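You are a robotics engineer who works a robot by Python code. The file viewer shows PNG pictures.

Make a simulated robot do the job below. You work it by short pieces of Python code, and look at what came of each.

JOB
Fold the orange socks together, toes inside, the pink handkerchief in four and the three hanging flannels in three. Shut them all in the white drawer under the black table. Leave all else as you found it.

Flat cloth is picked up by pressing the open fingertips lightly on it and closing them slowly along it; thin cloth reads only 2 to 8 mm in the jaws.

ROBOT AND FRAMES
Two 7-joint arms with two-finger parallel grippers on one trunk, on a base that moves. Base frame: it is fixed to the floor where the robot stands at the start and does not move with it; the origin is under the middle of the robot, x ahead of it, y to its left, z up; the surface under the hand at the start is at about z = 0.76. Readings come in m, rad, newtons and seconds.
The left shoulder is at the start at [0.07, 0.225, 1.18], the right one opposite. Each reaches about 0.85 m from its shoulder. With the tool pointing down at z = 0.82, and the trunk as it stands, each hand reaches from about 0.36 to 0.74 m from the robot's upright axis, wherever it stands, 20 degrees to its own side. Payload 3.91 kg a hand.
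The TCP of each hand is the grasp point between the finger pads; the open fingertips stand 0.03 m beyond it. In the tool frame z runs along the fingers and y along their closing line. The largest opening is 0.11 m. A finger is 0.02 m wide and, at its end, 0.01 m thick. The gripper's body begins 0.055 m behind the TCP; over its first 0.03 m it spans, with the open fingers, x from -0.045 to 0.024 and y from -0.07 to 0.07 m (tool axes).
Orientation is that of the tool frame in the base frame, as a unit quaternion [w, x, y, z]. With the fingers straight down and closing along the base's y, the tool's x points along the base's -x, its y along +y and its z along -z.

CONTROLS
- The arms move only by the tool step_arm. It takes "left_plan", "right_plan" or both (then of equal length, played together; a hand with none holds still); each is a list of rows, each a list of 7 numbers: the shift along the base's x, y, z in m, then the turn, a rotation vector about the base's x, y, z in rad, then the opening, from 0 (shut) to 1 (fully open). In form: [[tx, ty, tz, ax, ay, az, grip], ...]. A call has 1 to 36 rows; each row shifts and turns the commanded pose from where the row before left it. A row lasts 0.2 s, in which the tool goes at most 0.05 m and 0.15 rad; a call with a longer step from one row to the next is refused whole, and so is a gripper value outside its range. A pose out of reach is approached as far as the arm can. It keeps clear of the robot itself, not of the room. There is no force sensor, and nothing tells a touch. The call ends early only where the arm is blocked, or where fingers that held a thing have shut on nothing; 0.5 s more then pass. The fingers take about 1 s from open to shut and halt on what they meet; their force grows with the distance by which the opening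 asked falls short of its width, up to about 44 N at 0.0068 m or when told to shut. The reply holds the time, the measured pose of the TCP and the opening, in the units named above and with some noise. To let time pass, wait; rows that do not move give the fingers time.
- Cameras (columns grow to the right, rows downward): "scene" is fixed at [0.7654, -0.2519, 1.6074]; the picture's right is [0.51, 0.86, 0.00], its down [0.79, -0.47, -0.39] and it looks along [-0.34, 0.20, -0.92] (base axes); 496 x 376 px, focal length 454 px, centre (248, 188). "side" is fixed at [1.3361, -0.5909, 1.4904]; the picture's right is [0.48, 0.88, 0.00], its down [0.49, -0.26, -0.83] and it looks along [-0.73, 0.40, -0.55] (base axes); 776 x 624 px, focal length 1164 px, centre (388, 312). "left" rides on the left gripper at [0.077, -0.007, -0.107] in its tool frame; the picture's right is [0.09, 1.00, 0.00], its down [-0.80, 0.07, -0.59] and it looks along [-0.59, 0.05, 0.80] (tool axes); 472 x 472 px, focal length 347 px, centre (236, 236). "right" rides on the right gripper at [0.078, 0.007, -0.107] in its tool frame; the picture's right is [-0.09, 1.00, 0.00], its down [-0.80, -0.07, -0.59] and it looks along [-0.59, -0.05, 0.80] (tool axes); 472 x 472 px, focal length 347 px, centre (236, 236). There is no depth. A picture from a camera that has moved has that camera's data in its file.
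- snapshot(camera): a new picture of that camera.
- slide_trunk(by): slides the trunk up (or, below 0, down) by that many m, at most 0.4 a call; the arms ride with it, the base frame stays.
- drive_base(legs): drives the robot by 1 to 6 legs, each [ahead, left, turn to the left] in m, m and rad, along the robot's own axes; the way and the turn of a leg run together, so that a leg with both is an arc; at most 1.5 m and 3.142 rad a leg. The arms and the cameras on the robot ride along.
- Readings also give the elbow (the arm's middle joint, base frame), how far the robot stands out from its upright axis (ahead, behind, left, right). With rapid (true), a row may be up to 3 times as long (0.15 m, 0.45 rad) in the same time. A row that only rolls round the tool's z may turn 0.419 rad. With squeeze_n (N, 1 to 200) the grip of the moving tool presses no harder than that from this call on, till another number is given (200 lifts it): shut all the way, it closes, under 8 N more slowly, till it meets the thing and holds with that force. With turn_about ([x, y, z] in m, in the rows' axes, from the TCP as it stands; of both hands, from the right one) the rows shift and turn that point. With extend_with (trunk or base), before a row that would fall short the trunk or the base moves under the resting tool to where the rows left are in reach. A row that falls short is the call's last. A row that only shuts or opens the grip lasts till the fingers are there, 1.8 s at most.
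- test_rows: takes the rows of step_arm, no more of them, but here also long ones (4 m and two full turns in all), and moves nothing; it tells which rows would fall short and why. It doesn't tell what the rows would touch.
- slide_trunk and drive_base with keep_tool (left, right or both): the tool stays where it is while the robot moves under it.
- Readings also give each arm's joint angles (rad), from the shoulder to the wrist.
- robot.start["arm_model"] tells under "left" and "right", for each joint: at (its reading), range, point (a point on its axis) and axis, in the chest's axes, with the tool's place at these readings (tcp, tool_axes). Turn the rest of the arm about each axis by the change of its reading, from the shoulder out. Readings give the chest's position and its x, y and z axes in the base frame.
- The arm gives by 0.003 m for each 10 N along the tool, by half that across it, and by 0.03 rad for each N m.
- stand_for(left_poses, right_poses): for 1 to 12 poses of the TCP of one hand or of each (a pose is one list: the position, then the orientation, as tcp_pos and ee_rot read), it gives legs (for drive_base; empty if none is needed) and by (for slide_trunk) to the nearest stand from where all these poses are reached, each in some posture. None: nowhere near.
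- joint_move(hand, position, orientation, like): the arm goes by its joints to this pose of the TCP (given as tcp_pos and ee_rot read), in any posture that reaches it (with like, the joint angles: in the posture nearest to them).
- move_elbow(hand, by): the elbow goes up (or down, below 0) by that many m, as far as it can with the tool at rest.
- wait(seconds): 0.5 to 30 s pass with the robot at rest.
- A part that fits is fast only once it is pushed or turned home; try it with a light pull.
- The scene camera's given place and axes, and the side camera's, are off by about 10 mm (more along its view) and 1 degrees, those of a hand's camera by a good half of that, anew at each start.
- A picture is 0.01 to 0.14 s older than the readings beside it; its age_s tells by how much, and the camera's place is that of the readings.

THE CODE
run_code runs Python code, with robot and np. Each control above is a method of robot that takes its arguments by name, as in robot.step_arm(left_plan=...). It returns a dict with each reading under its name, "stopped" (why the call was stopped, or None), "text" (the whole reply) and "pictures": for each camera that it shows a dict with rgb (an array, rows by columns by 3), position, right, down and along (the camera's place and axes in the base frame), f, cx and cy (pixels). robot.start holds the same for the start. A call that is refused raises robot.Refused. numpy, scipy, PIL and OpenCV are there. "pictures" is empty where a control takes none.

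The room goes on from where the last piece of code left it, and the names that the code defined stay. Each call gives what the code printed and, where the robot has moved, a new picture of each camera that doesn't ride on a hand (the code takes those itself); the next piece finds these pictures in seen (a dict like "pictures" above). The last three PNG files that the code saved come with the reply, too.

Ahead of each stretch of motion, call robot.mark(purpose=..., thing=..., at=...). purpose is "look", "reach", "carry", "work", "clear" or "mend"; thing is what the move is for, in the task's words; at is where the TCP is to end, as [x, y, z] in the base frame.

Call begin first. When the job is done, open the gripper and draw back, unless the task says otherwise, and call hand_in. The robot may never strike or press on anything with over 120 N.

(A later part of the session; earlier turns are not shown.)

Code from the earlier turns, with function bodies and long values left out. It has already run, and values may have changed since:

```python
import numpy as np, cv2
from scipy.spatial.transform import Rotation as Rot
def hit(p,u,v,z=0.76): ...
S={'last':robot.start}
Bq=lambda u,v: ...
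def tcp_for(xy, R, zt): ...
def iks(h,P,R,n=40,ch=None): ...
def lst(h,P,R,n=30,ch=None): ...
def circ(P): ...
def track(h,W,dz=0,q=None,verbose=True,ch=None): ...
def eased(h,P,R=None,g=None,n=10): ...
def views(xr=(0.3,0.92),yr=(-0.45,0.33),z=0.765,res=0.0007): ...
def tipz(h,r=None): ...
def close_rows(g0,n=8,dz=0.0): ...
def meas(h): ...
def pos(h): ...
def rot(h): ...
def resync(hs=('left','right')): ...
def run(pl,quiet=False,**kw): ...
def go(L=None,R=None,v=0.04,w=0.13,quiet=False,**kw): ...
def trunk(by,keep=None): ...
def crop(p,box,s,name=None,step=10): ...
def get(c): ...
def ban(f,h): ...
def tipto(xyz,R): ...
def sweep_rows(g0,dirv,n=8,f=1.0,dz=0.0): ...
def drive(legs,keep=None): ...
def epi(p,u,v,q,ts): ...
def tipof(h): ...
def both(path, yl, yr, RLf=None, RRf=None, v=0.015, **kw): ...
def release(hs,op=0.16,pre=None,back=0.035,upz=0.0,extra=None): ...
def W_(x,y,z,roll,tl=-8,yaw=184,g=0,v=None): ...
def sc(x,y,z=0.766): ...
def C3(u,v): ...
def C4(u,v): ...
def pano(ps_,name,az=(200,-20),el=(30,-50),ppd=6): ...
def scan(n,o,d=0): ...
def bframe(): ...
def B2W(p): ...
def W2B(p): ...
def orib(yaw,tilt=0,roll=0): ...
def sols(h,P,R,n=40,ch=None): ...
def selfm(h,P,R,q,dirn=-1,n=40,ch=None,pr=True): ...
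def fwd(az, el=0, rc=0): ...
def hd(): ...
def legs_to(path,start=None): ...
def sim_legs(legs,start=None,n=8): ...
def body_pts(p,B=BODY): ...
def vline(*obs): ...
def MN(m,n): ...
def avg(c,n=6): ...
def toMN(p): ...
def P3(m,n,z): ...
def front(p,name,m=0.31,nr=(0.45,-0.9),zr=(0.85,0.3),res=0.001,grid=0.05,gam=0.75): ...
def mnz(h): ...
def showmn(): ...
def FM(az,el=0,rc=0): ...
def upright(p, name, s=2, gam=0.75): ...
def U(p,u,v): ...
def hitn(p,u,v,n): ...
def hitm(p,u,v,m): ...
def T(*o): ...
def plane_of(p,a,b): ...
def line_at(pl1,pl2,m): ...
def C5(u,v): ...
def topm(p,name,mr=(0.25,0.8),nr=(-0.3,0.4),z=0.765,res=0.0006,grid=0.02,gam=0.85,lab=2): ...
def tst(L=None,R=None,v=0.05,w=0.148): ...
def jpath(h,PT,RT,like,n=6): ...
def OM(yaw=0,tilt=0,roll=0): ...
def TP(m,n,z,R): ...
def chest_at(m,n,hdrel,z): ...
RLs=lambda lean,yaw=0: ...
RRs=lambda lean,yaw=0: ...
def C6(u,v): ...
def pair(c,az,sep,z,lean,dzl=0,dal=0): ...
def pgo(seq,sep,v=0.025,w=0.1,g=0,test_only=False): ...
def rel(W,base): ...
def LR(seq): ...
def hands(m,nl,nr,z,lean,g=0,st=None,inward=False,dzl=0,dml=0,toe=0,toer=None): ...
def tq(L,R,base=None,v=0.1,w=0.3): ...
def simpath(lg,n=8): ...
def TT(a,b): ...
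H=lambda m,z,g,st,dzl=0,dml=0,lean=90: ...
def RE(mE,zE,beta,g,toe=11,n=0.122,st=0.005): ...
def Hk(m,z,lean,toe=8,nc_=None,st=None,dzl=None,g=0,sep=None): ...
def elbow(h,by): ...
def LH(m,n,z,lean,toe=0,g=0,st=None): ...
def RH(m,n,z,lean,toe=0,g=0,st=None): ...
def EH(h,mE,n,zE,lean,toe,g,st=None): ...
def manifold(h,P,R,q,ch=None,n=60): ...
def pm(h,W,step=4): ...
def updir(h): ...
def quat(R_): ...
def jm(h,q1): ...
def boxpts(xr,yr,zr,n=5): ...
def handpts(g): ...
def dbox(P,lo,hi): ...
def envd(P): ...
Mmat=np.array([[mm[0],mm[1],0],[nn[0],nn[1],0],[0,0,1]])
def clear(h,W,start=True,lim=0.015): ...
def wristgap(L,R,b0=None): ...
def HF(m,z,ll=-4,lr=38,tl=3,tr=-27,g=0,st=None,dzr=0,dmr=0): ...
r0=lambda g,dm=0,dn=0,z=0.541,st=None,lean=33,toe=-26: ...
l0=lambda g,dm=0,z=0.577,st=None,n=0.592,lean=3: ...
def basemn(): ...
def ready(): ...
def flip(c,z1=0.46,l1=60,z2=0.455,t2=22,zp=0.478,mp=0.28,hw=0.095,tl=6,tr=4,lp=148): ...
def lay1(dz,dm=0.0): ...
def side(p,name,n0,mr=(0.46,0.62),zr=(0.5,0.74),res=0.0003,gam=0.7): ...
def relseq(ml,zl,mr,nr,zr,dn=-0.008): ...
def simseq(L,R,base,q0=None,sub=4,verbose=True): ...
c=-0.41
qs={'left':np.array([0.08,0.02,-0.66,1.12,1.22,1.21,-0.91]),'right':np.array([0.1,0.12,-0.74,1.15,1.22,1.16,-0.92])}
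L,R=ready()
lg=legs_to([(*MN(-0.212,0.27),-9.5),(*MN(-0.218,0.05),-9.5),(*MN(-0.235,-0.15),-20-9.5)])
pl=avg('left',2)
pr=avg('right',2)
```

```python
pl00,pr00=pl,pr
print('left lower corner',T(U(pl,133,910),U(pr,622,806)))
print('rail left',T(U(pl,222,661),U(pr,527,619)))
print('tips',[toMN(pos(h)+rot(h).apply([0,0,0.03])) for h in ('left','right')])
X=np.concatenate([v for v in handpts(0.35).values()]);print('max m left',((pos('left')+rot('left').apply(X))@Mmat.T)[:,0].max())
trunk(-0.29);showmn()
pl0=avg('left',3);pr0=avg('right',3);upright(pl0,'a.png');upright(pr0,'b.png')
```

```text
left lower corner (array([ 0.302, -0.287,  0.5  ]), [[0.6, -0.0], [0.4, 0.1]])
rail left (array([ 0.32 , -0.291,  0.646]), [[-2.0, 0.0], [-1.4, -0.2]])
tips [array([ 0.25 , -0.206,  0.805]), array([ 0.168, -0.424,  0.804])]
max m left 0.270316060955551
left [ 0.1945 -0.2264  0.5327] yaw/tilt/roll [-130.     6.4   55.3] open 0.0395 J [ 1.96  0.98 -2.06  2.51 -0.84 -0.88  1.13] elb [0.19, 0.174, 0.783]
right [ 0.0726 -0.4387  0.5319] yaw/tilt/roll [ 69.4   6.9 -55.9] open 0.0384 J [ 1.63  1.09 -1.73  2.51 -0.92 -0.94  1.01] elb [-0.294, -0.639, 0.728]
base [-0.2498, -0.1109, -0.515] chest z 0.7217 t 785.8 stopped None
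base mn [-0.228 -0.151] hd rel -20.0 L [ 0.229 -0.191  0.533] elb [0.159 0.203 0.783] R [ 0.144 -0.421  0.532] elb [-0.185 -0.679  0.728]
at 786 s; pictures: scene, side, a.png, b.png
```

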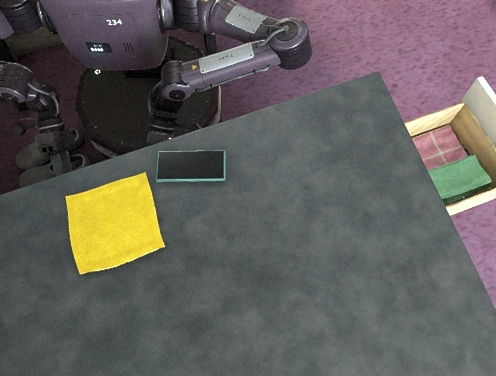

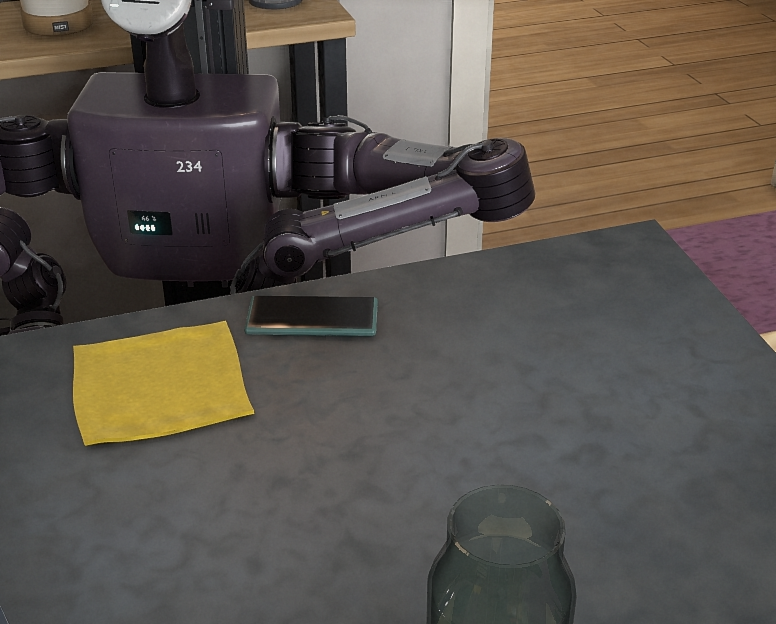

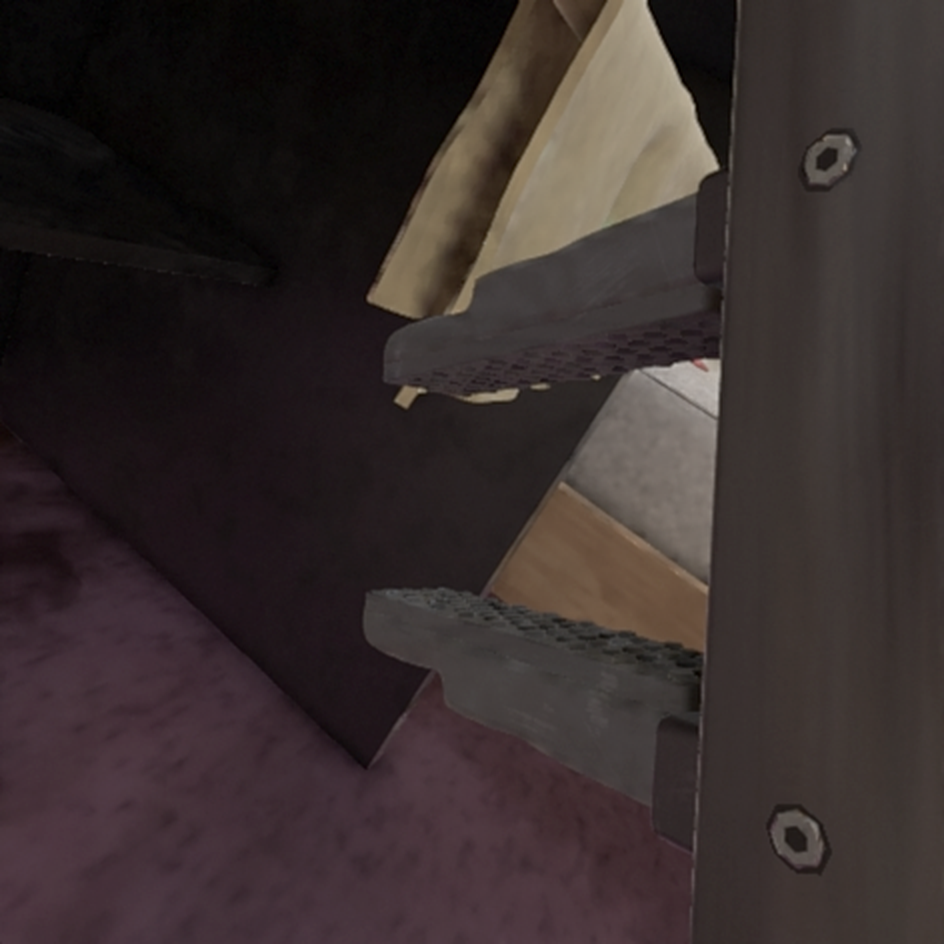

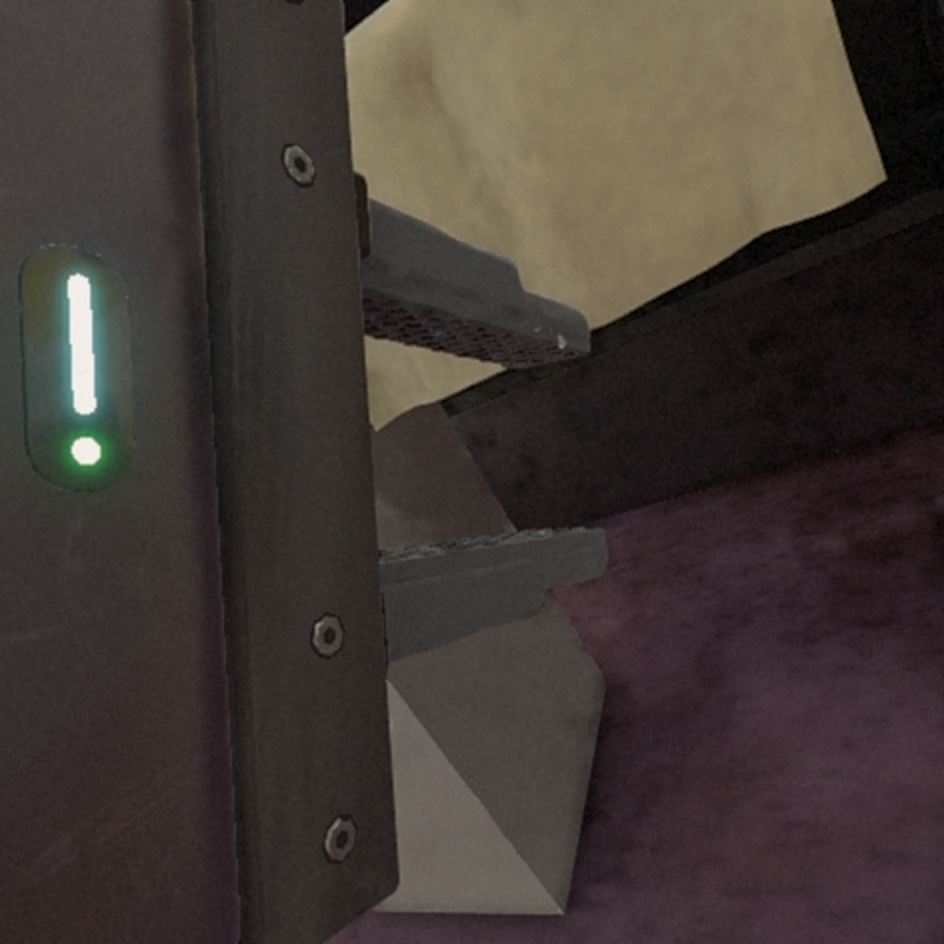

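```python
print('left corner',T(U(pl00,135,910),U(pl0,401,406),U(pr00,622,806)))
print('back left corner',T(U(pl00,113,838),U(pl0,369,300)))
print('right corner',toMN(hitm(*U(pr0,886,180),0.30)) if 1 else '')
def yawW(w,deg):
    Rz=Rot.from_euler('z',deg,degrees=True);tip=w[0]+w[1].apply([0,0,0.03]);R_=Rz*w[1]
    return (tip-R_.apply([0,0,0.03]),R_)+tuple(w[2:])
def flipB(tl=14,yl=-6,tr=4,yr=-3):
    L=[yawW(LH(0.262,-0.225,0.46,60,12,0.35),-20),yawW(LH(0.268,-0.26,0.455,105,24,0.35),-14),yawW(LH(0.276,-0.308,0.468,147,tl,0.35),yl)]
    R=[yawW(RH(0.195,-0.455,0.46,60,12,0.35),-18),yawW(RH(0.235,-0.48,0.455,105,20,0.35),-12),yawW(RH(0.276,-0.503,0.470,147,tr,0.35),yr)]
    return L,R
L,R=flipB();print(tq(L,R,v=0.04,w=0.13))
bm=basemn();q=simseq(L,R,(bm[0],bm[1],bm[2],0.7217),sub=8)
```

```text
left corner (array([ 0.302, -0.287,  0.499]), [[0.0, -0.9], [1.6, 0.4], [1.1, -0.4]])
back left corner (array([ 0.33 , -0.288,  0.521]), [[0.2, -0.6], [-0.4, 0.8]])
right corner [ 0.3   -0.512  0.509]
OK(16)
  left [ 1.47  1.02 -2.09  2.36  0.17 -1.08  0.1 ] err 0.0001 0.000 marg 0.15 elb [0.154 0.214 0.695] wr [ 0.103 -0.118  0.568]
  left [ 0.48  0.72 -1.61  1.85  1.22 -0.06 -1.11] err 0.0000 0.000 marg 0.25 elb [0.078 0.174 0.511] wr [ 0.101 -0.126  0.403]
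  left [ 0.21 -0.15 -0.68  0.88  1.17  1.24 -1.19] err 0.0000 0.000 marg 0.25 elb [-0.036 -0.04   0.437] wr [ 0.166 -0.243  0.289]
  right [ 0.45  1.2  -0.99  2.35 -0.01 -0.85 -0.21] err 0.0001 0.000 marg 0.16 elb [-0.277 -0.662  0.616] wr [ 0.004 -0.441  0.568]
  right [ 0.32  0.96 -1.21  1.77  0.83  0.23 -0.78] err 0.0000 0.000 marg 0.63 elb [-0.261 -0.627  0.548] wr [ 0.024 -0.512  0.402]
  right [ 0.39  0.01 -0.39  0.69  1.    1.45 -0.54] err 0.0000 0.000 marg 0.41 elb [-0.118 -0.425  0.452] wr [ 0.156 -0.512  0.286]
at 786 s; pictures: scene, side
```

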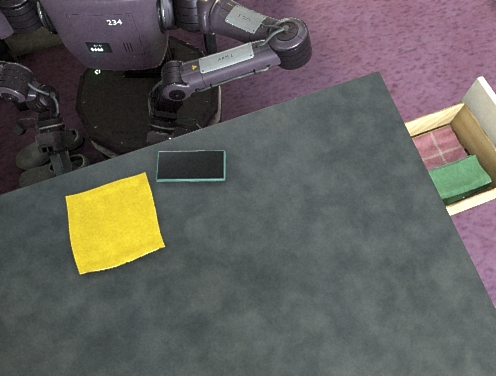

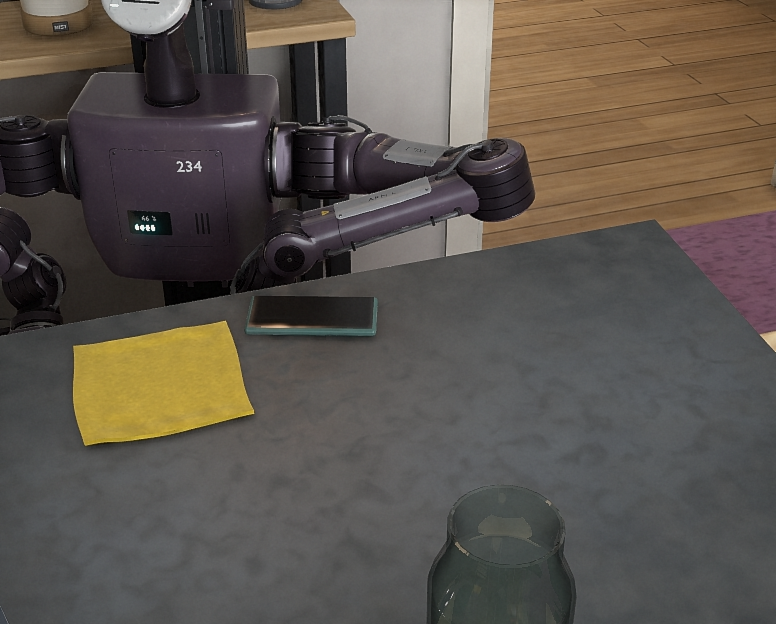

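```python
print('panel foot',T(U(pl00,267,920),U(pl0,370,766)))
L,R=flipB()
robot.mark(purpose='reach',thing='beige flannel',at=[float(x) for x in L[-1][0]])
r=go(L=L,R=R,v=0.04,w=0.13);showmn()
pl=avg('left',3);pr=avg('right',3);upright(pl,'a.png');upright(pr,'b.png')
```

```text
panel foot (array([ 0.318, -0.666,  0.004]), [[-0.3, 0.4], [0.3, -0.5]])
left lag mm [ 0.8  2.1 -0.8] tipz 0.4478
right lag mm [ 1.1  0.8 -0.1] tipz 0.4532
left [ 0.2088 -0.336   0.4428] yaw/tilt/roll [-114.2  -11.7  144.6] open 0.0395 J [ 0.28 -0.12 -0.86  0.79  1.47  1.06 -0.95] elb [-0.021, -0.038, 0.44]
right [ 0.1739 -0.5394  0.4448] yaw/tilt/roll [  79.7   -3.4 -146.6] open 0.0384 J [ 0.45 -0.04 -0.37  0.57  1.23  1.51 -0.31] elb [-0.164, -0.395, 0.46]
base [-0.2498, -0.1109, -0.515] chest z 0.7211 t 790.7 stopped None
base mn [-0.228 -0.151] hd rel -20.0 L [ 0.261 -0.297  0.443] elb [-0.014 -0.041  0.44 ] R [ 0.261 -0.503  0.445] elb [-0.097 -0.417  0.46 ]
at 791 s; pictures: scene, side, a.png, b.png
```

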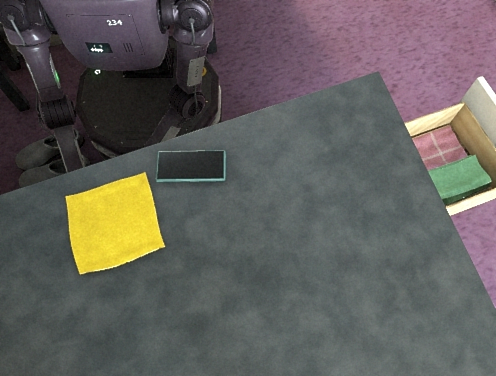

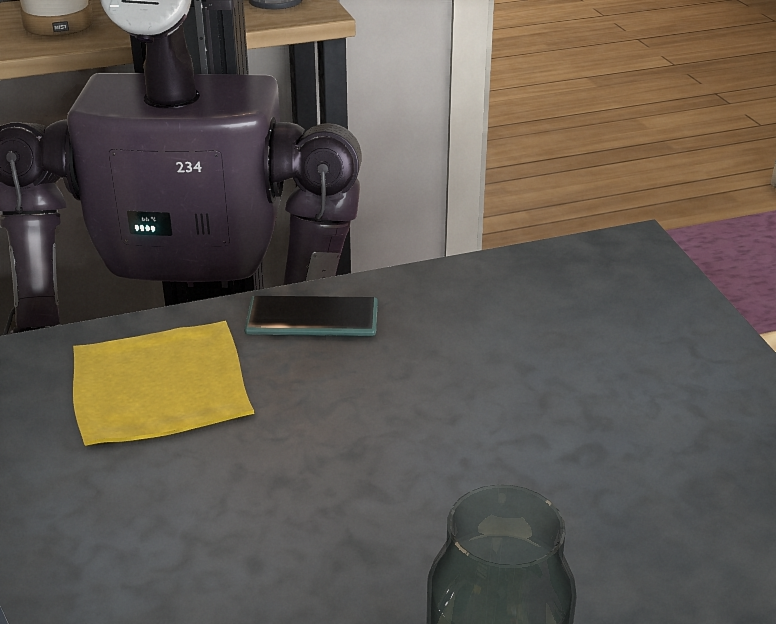

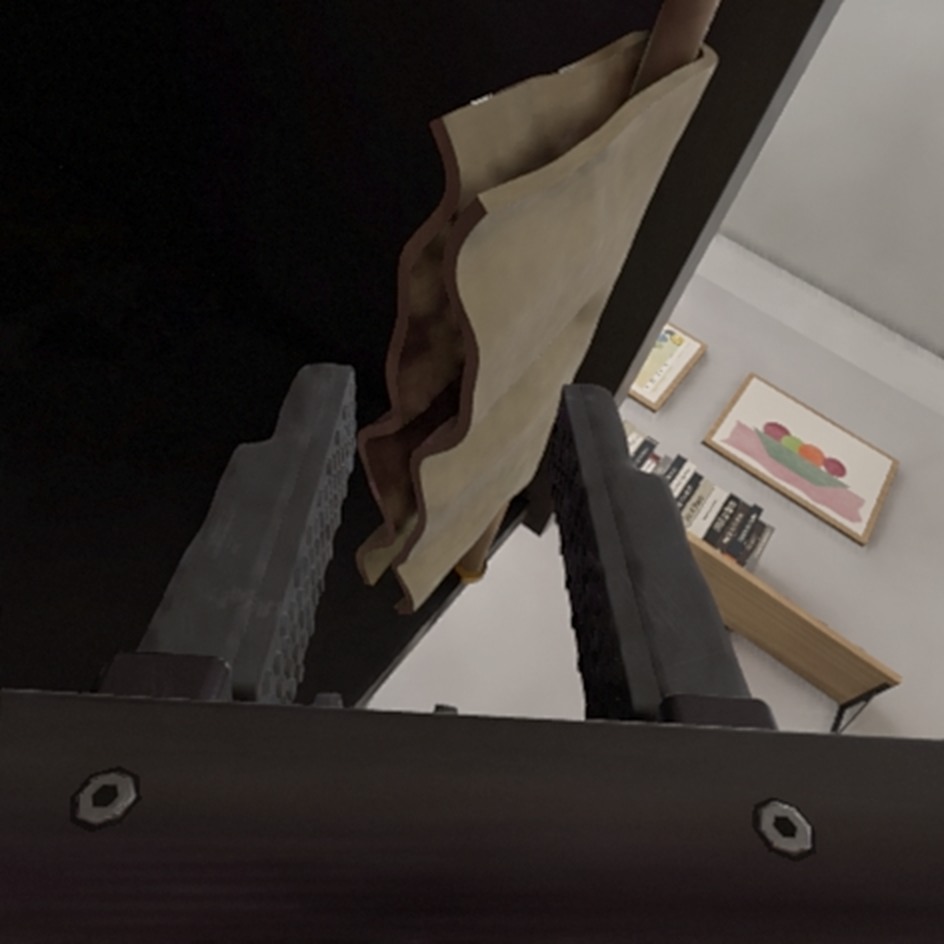

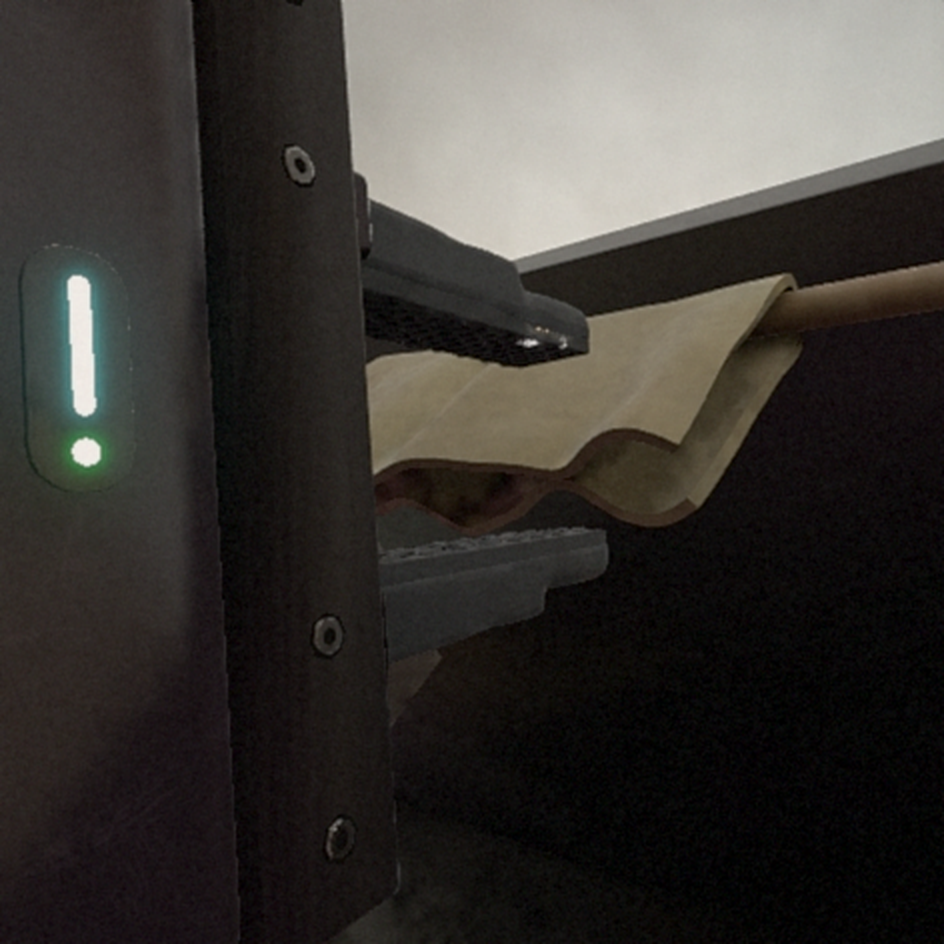

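```python
print('front L',T(U(pl00,135,910),U(pl0,401,406),U(pl,482,203)))
print('back L',T(U(pl00,113,838),U(pl0,369,300),U(pl,436,124)))
print('front R',T(U(pr0,886,180),U(pr,680,447),U(pl,405,610)))
print('back R',T(U(pr,692,503),U(pl,367,583)))
for nm,p,pts,z in [('fL',pl,[(482,203),(461,230),(452,265),(457,300),(470,340),(470,380),(463,425),(440,445),(418,460),(418,520)],0.500),('bL',pl,[(436,124),(452,170),(450,205),(425,235),(406,262),(402,320),(393,375),(395,415),(365,437)],0.521),
   ('fR',pr,[(680,447),(650,436),(620,433),(590,447),(560,473),(520,468),(480,463),(420,462),(385,472)],0.507),('bR',pr,[(692,503),(675,518),(650,522),(615,510),(590,493),(565,485),(530,498),(500,520),(470,530),(430,515)],0.525)]:
    print(nm,[tuple(toMN(hit(*U(p,*a),z))[:2]) for a in pts])
```

```text
front L (array([ 0.3  , -0.285,  0.501]), [[-1.8, -1.1], [1.9, 1.6], [-2.3, 1.5]])
back L (array([ 0.329, -0.287,  0.522]), [[-0.4, -0.3], [0.1, 1.8], [-1.8, -1.2]])
front R (array([ 0.302, -0.512,  0.511]), [[-3.0, 1.0], [-2.6, 1.8], [-2.5, 1.5]])
back R (array([ 0.324, -0.511,  0.512]), [[0.4, -0.0], [0.2, 0.0]])
fL [(np.float64(0.299), np.float64(-0.284)), (np.float64(0.303), np.float64(-0.292)), (np.float64(0.303), np.float64(-0.302)), (np.float64(0.3), np.float64(-0.31)), (np.float64(0.294), np.float64(-0.319)), (np.float64(0.291), np.float64(-0.332)), (np.float64(0.29), np.float64(-0.349)), (np.float64(0.296), np.float64(-0.363)), (np.float64(0.302), np.float64(-0.377)), (np.float64(0.298), np.float64(-0.408))]
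bL [(np.float64(0.327), np.float64(-0.287)), (np.float64(0.32), np.float64(-0.295)), (np.float64(0.319), np.float64(-0.304)), (np.float64(0.325), np.float64(-0.317)), (np.float64(0.331), np.float64(-0.329)), (np.float64(0.329), np.float64(-0.35)), (np.float64(0.33), np.float64(-0.375)), (np.float64(0.327), np.float64(-0.394)), (np.float64(0.34), np.float64(-0.418))]
fR [(np.float64(0.301), np.float64(-0.515)), (np.float64(0.297), np.float64(-0.507)), (np.float64(0.296), np.float64(-0.499)), (np.float64(0.299), np.float64(-0.488)), (np.float64(0.308), np.float64(-0.475)), (np.float64(0.305), np.float64(-0.461)), (np.float64(0.302), np.float64(-0.446)), (np.float64(0.3), np.float64(-0.42)), (np.float64(0.303), np.float64(-0.401))]
bR [(np.float64(0.333), np.float64(-0.505)), (np.float64(0.338), np.float64(-0.498)), (np.float64(0.34), np.float64(-0.489)), (np.float64(0.335), np.float64(-0.478)), (np.float64(0.328), np.float64(-0.471)), (np.float64(0.324), np.float64(-0.462)), (np.float64(0.329), np.float64(-0.445)), (np.float64(0.339), np.float64(-0.427)), (np.float64(0.344), np.float64(-0.41)), (np.float64(0.336), np.float64(-0.393))]
at 791 s; pictures: none, as the robot has not moved
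```

```python
nl,nr=-0.307,-0.492
EL=lambda m,z,g,st=None: yawW(EH('left',m,nl,z,150,14,g,st),-6)
ER=lambda m,z,g,st=None: yawW(EH('right',m,nr,z,150,6,g,st),-3)
L=[EL(0.308,0.486,0.3,0.02),EL(0.311,0.517,0.3,0.012)];R=[ER(0.305,0.496,0.3,0.02),ER(0.308,0.527,0.3,0.012)]
print(tq(L,R))
r=go(L=L,R=R,v=0.02,w=0.08);showmn()
pl=avg('left',3);pr=avg('right',3);upright(pl,'a.png');upright(pr,'b.png')
```

```text
OK(5)
left lag mm [ 0.9  2.1 -0.2] tipz 0.5085
right lag mm [ 1.   0.8 -0.5] tipz 0.5204
left [ 0.2308 -0.3388  0.4998] yaw/tilt/roll [-113.7  -12.4  147.4] open 0.0327 J [ 0.29  0.06 -0.92  1.13  1.22  0.93 -1.25] elb [0.008, 0.005, 0.437]
right [ 0.1942 -0.5328  0.5089] yaw/tilt/roll [  80.2   -5.1 -149.7] open 0.0334 J [ 0.47  0.11 -0.7   0.81  1.27  1.18 -0.4 ] elb [-0.182, -0.432, 0.462]
base [-0.2497, -0.1109, -0.515] chest z 0.7215 t 792.2 stopped None
base mn [-0.228 -0.151] hd rel -20.0 L [ 0.284 -0.296  0.5  ] elb [0.007 0.006 0.437] R [ 0.279 -0.493  0.509] elb [-0.108 -0.456  0.462]
at 793 s; pictures: scene, side, a.png, b.png
```

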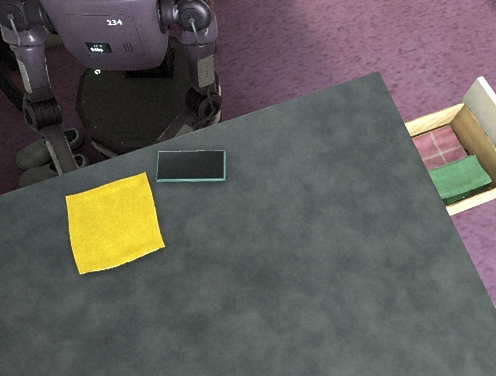

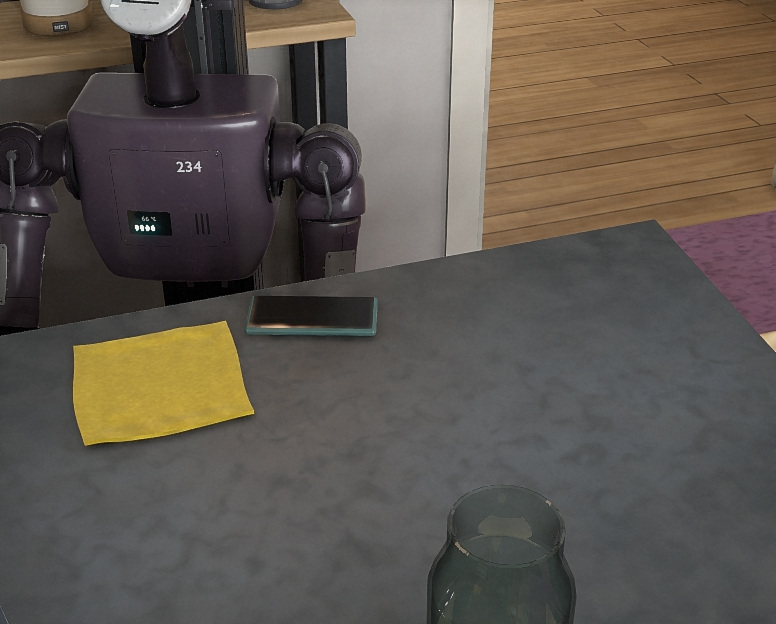

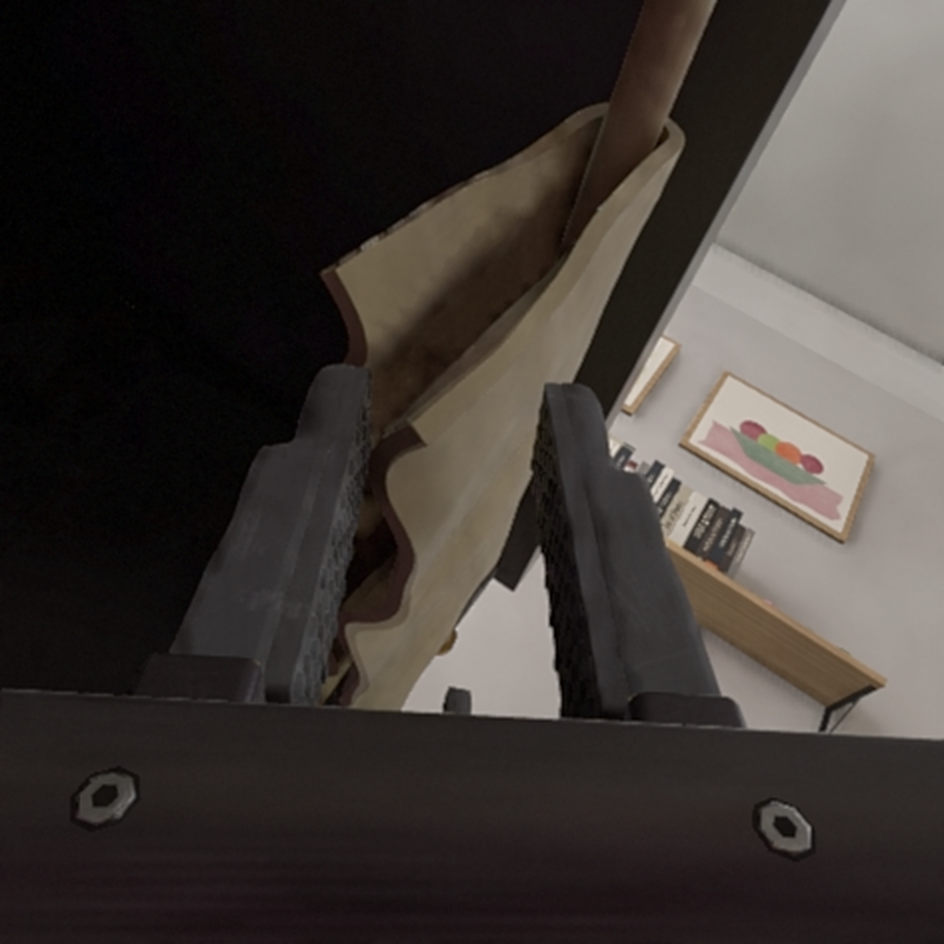

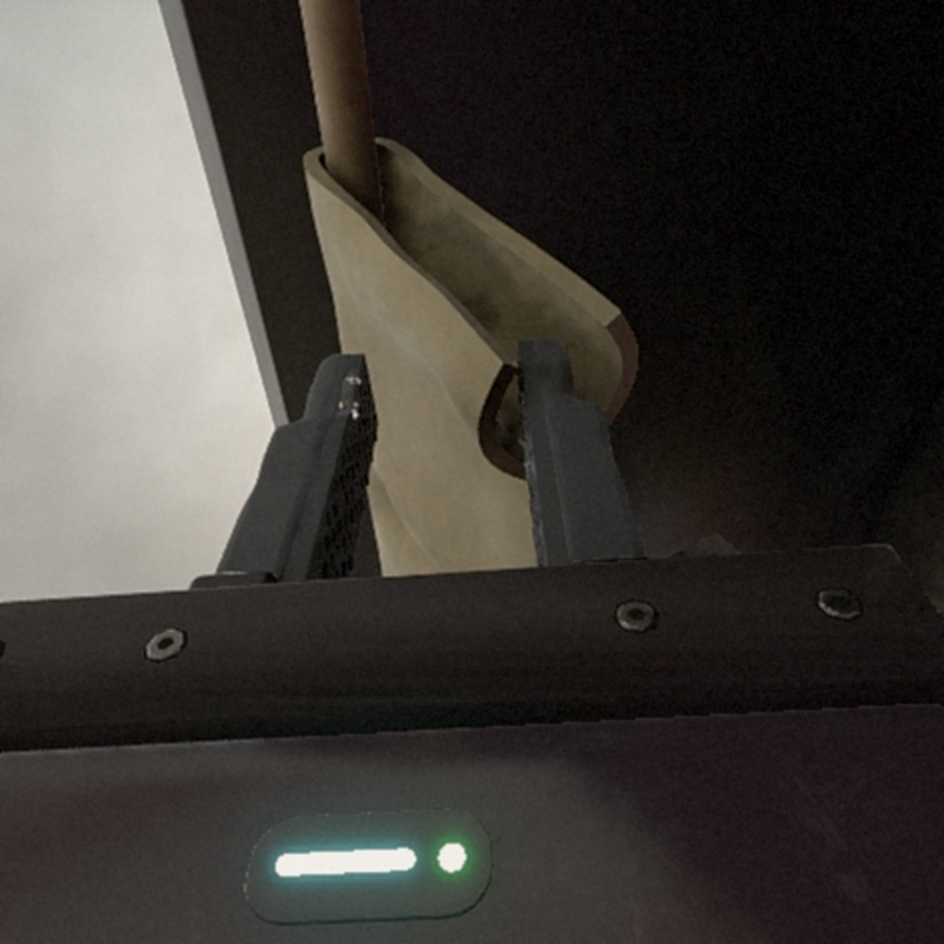

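```python
L=[yawW(LH(0.303,nl,0.518,150,14,0.12,0.004),-6)]+[yawW(LH(0.303,nl,0.518,150,14,0),-6)]*3
R=[yawW(RH(0.301,nr,0.528,150,6,0.12,0.004),-3)]+[yawW(RH(0.301,nr,0.528,150,6,0),-3)]*3
r=go(L=L,R=R,v=0.02,w=0.08);showmn()
pl=avg('left',2);pr=avg('right',2);upright(pl,'a.png');upright(pr,'b.png')
```

```text
left lag mm [1.  2.4 0.1] tipz 0.5094
right lag mm [ 0.8  0.7 -0.9] tipz 0.5201
left [ 0.2371 -0.3395  0.4929] yaw/tilt/roll [-113.6  -12.3  147.7] open 0.0034 J [ 0.3   0.03 -0.88  1.06  1.22  0.98 -1.21] elb [0.005, -0.004, 0.438]
right [ 0.2012 -0.5341  0.5013] yaw/tilt/roll [  80.4   -5.  -149.6] open 0.0042 J [ 0.49  0.06 -0.61  0.74  1.23  1.26 -0.4 ] elb [-0.169, -0.421, 0.464]
base [-0.2498, -0.1109, -0.515] chest z 0.7215 t 799.3 stopped None
base mn [-0.228 -0.151] hd rel -20.0 L [ 0.29  -0.296  0.493] elb [ 0.006 -0.003  0.438] R [ 0.287 -0.494  0.501] elb [-0.097 -0.443  0.464]
at 799 s; pictures: scene, side, a.png, b.png
```

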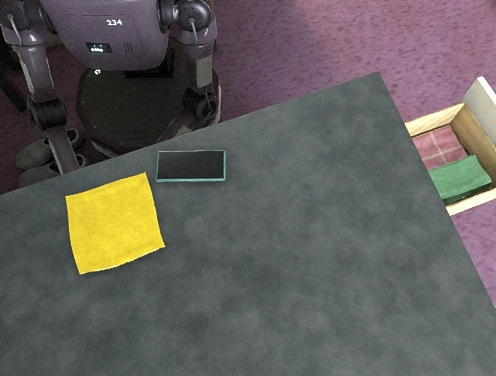

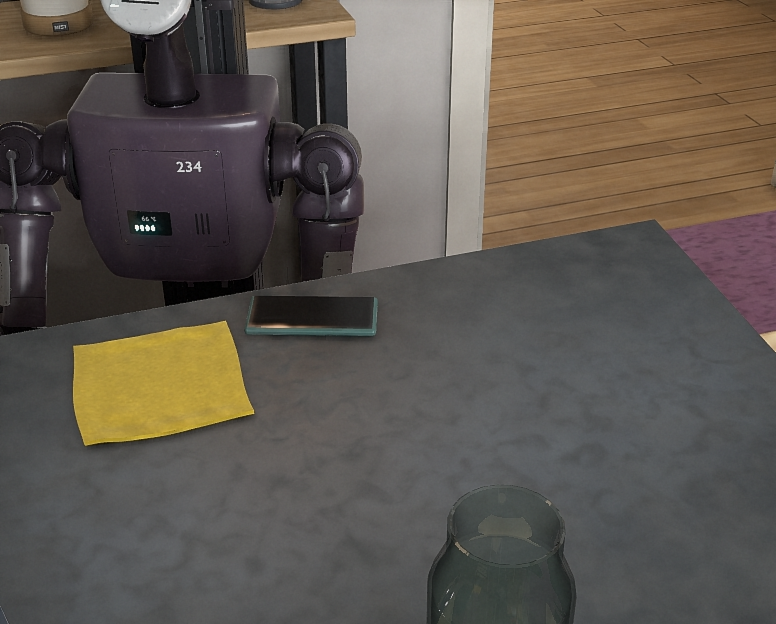

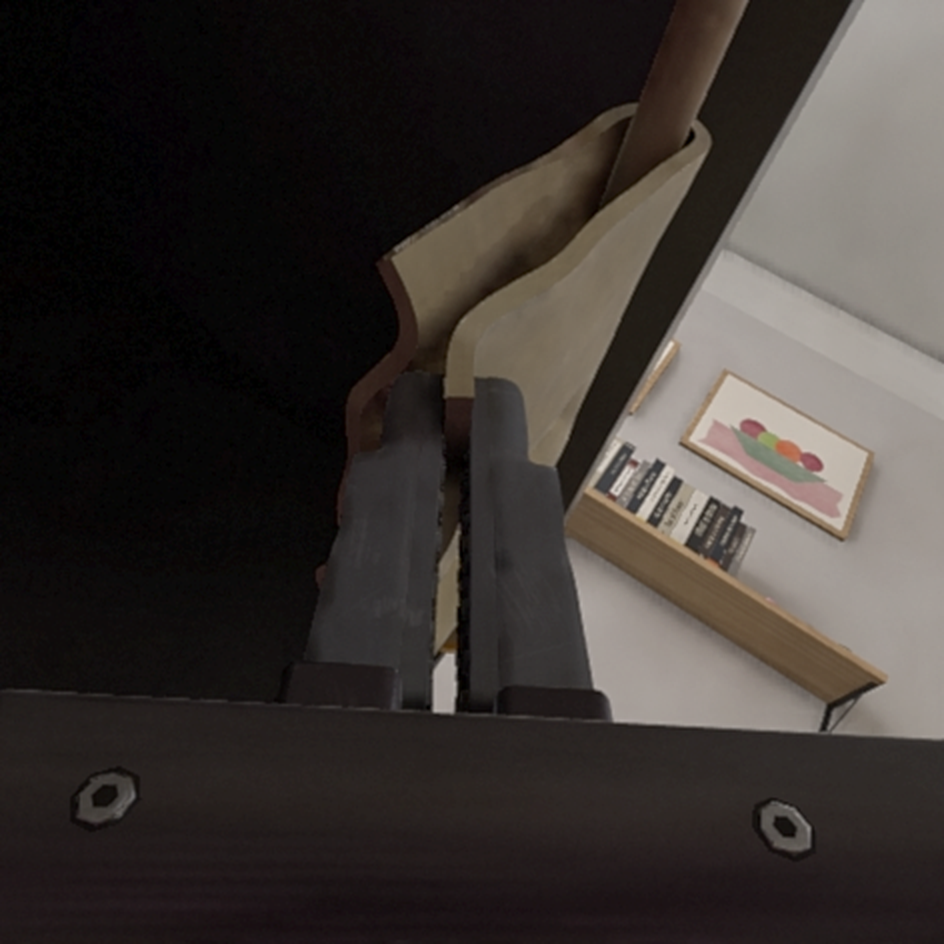

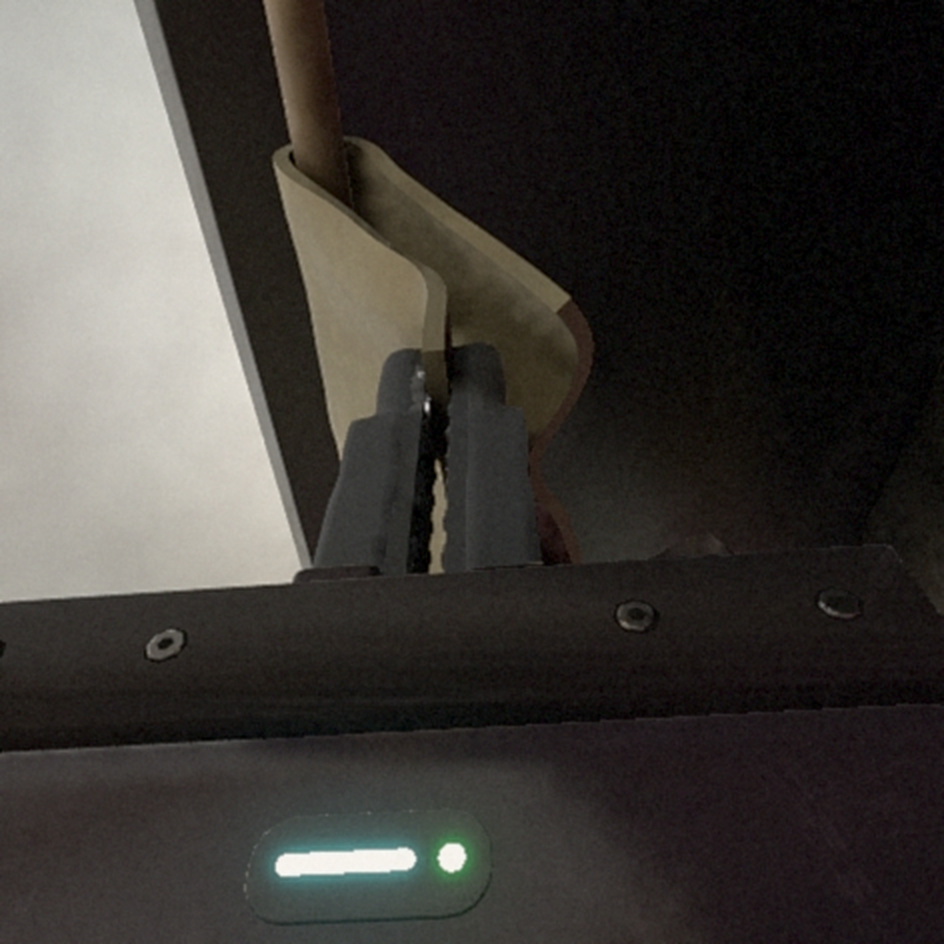

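```python
L=[yawW(LH(0.272,-0.293,0.508,130,16,0),-9),yawW(LH(0.236,-0.272,0.50,100,16,0),-13)]
R=[yawW(RH(0.258,-0.482,0.514,130,9,0),-6),yawW(RH(0.205,-0.462,0.50,100,12,0),-11)]
print(tq(L,R,v=0.025,w=0.12))
robot.mark(purpose='carry',thing='beige flannel',at=[float(x) for x in P3(0.56,0.596,0.70)])
r=go(L=L,R=R,v=0.025,w=0.12);showmn()
X=np.concatenate([v for v in handpts(0).values()]);print('max m',[((pos(h)+rot(h).apply(X))@Mmat.T)[:,0].max() for h in ('left','right')])
trunk(0.38);showmn()
pl=avg('left',2);pr=avg('right',2);upright(pl,'a.png');upright(pr,'b.png')
```

```text
OK(8)
left lag mm [ 0.3  3.  -0.3] tipz 0.4872
right lag mm [ 0.7  0.9 -0.8] tipz 0.4868
left [ 0.1651 -0.2857  0.4947] yaw/tilt/roll [-129.3   -2.2   98.2] open 0.003 J [-0.    0.53 -1.11  2.12  1.   -0.08 -1.55] elb [-0.005, 0.166, 0.453]
right [ 0.0974 -0.4843  0.4941] yaw/tilt/roll [ 81.1  -2.3 -99.7] open 0.0042 J [ 0.25  1.06 -1.19  2.1   0.9  -0.04 -0.94] elb [-0.385, -0.581, 0.565]
base [-0.2498, -0.1109, -0.515] chest z 0.7216 t 801.4 stopped None
base mn [-0.228 -0.151] hd rel -20.0 L [ 0.21  -0.255  0.495] elb [-0.032  0.163  0.453] R [ 0.176 -0.462  0.494] elb [-0.284 -0.637  0.565]
max m [np.float64(0.24283766499460915), np.float64(0.2071890111976262)]
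left [ 0.1647 -0.2869  0.8747] yaw/tilt/roll [-129.3   -2.3   98.4] open 0.003 J [ 0.    0.53 -1.12  2.12  1.02 -0.08 -1.54] elb [-0.002, 0.165, 0.833]
right [ 0.0972 -0.485   0.874 ] yaw/tilt/roll [ 81.2  -2.3 -99.8] open 0.0042 J [ 0.26  1.06 -1.21  2.1   0.91 -0.04 -0.93] elb [-0.384, -0.583, 0.946]
base [-0.2498, -0.1109, -0.515] chest z 1.1013 t 806.9 stopped None
base mn [-0.228 -0.151] hd rel -20.0 L [ 0.21  -0.256  0.875] elb [-0.029  0.162  0.833] R [ 0.176 -0.462  0.874] elb [-0.283 -0.638  0.946]
at 809 s; pictures: scene, side, a.png, b.png
```

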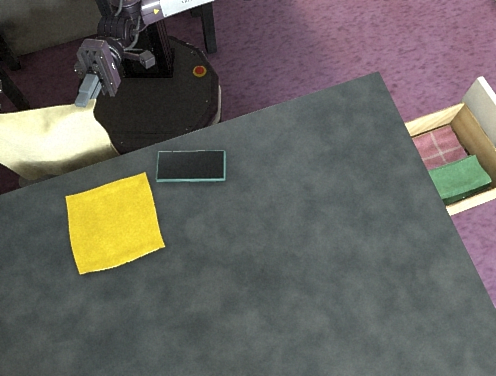

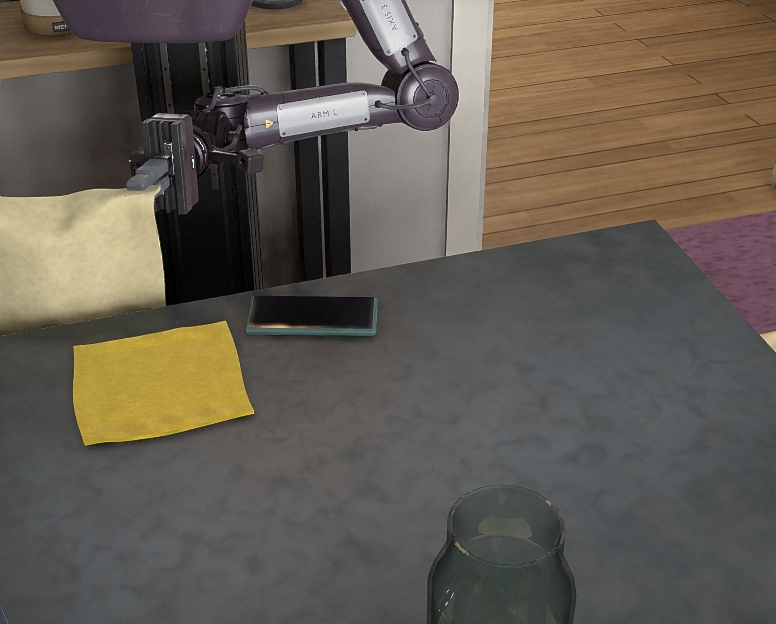

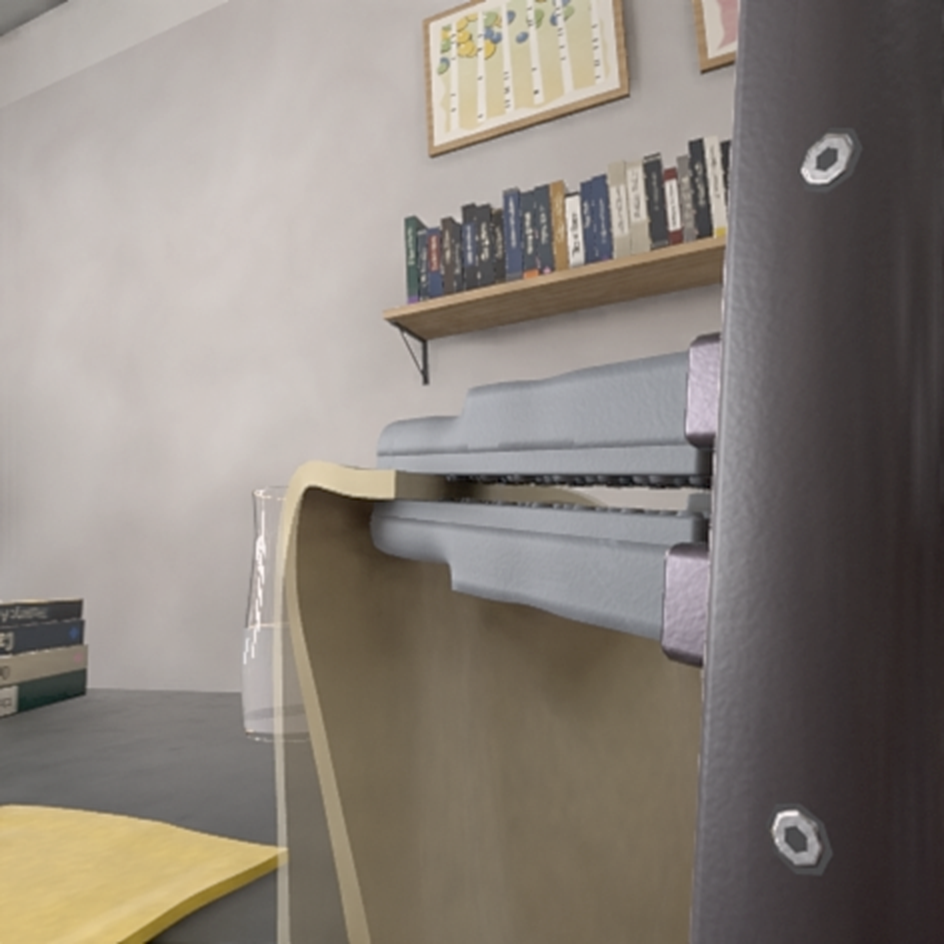

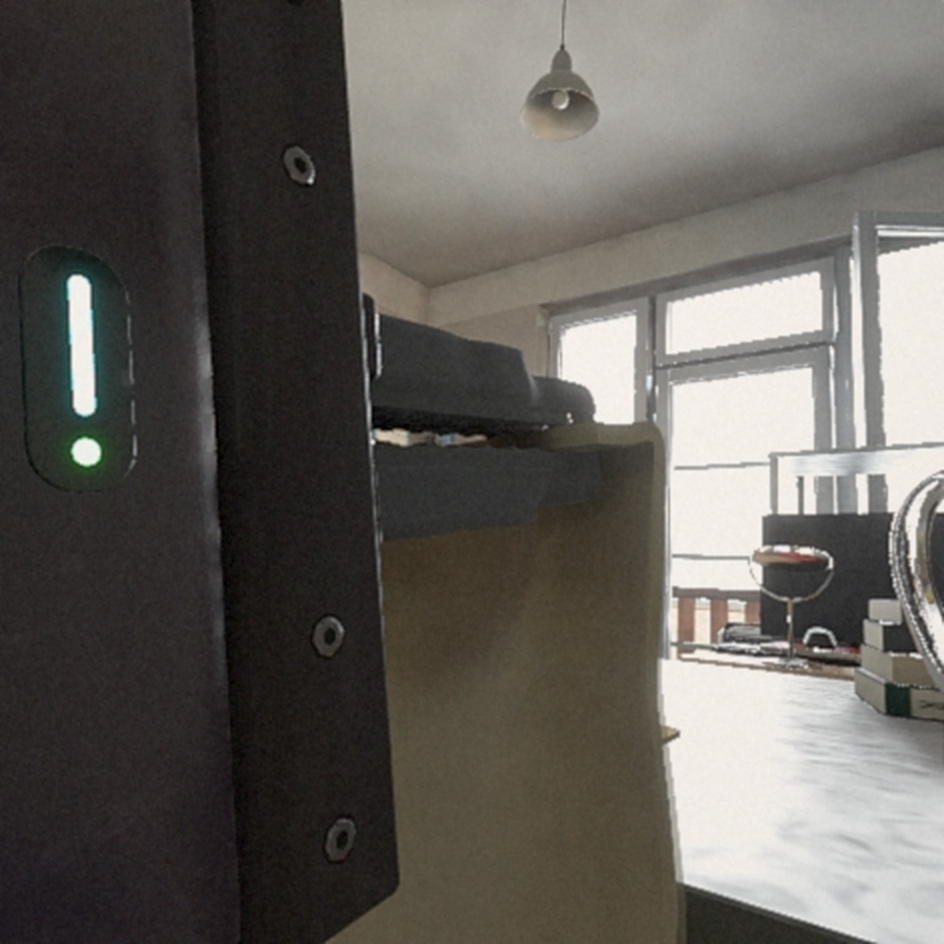

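```python
def RF(m,z,ll,lr,tl,tr,sep=0.193):
    b=(-0.218,0,0,S['last']['chest position'][2])
    return rel([LH(m,sep/2,z,ll,tl,0)],b)[0],rel([RH(m,-sep/2,z,lr,tr,0)],b)[0]
L,R=LR([RF(0.255,0.825,70,70,14,14)])
print(toMN(L[0][0]),toMN(R[0][0]),tq(L,R,v=0.025,w=0.12))
r=go(L=L,R=R,v=0.025,w=0.12);showmn();print(updir('left'),updir('right'))
pm('left',[]);pm('right',[])
```

```text
[ 0.226 -0.206  0.835] [ 0.155 -0.401  0.835] OK(5)
left lag mm [0.8 0.4 0.1] tipz 0.8134
right lag mm [0.4 0.6 1.1] tipz 0.814
left [ 0.1899 -0.2397  0.8351] yaw/tilt/roll [-132.3    4.7   70.2] open 0.003 J [-0.02  0.82 -0.93  2.34  0.71 -0.68 -1.17] elb [0.032, 0.23, 0.886]
right [ 0.0873 -0.4201  0.8361] yaw/tilt/roll [ 73.7   4.6 -70.6] open 0.0042 J [ 0.24  0.94 -1.21  2.33  0.82 -0.71 -1.05] elb [-0.37, -0.565, 0.915]
base [-0.2498, -0.1109, -0.515] chest z 1.1014 t 814.5 stopped None
base mn [-0.228 -0.151] hd rel -20.0 L [ 0.227 -0.205  0.835] elb [-0.006  0.232  0.886] R [ 0.155 -0.4    0.836] elb [-0.272 -0.618  0.915]
32.2 31.3
    [-0.63 -0.32 -0.16  2.34 -0.19 -0.57 -1.82] [-0.262  0.002  0.86 ]
    [-0.55  0.02 -0.28  2.34  0.05 -0.57 -1.63] [-0.219  0.09   0.835]
    [-0.43  0.34 -0.44  2.34  0.29 -0.59 -1.46] [-0.152  0.163  0.834]
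    [-0.26  0.62 -0.66  2.33  0.51 -0.62 -1.29] [-0.075  0.211  0.854]
  * [-0.02  0.82 -0.93  2.34  0.71 -0.68 -1.17] [-0.008  0.234  0.885]
    [ 0.27  0.93 -1.24  2.31  0.83 -0.72 -1.04] [0.048 0.235 0.916]
    [ 0.58  0.98 -1.58  2.3   0.95 -0.77 -0.95] [0.09  0.228 0.947]
    [ 0.89  0.96 -1.91  2.3   1.06 -0.83 -0.86] [0.127 0.212 0.978]
    [ 1.19  0.88 -2.24  2.28  1.18 -0.89 -0.76] [0.162 0.185 1.014]
    [ 1.45  0.72 -2.54  2.27  1.33 -0.98 -0.64] [0.193 0.14  1.057]
    [-0.63 -0.34 -0.13  2.34 -0.24 -0.58 -1.8 ] [-0.347 -0.235  0.861]
    [-0.55  0.   -0.26  2.34  0.   -0.57 -1.62] [-0.374 -0.329  0.837]
    [-0.45  0.33 -0.41  2.34  0.24 -0.58 -1.44] [-0.374 -0.429  0.835]
    [-0.28  0.61 -0.62  2.33  0.46 -0.62 -1.27] [-0.349 -0.516  0.855]
    [-0.04  0.82 -0.89  2.32  0.65 -0.66 -1.13] [-0.312 -0.579  0.886]
  * [ 0.24  0.94 -1.21  2.33  0.82 -0.71 -1.05] [-0.273 -0.616  0.916]
    [ 0.55  0.99 -1.53  2.31  0.91 -0.76 -0.93] [-0.237 -0.64   0.949]
    [ 0.86  0.98 -1.87  2.3   1.02 -0.81 -0.84] [-0.2   -0.653  0.979]
    [ 1.16  0.92 -2.2   2.29  1.13 -0.87 -0.75] [-0.158 -0.656  1.014]
    [ 1.43  0.77 -2.51  2.28  1.27 -0.95 -0.63] [-0.107 -0.645  1.055]
at 815 s; pictures: scene, side
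```

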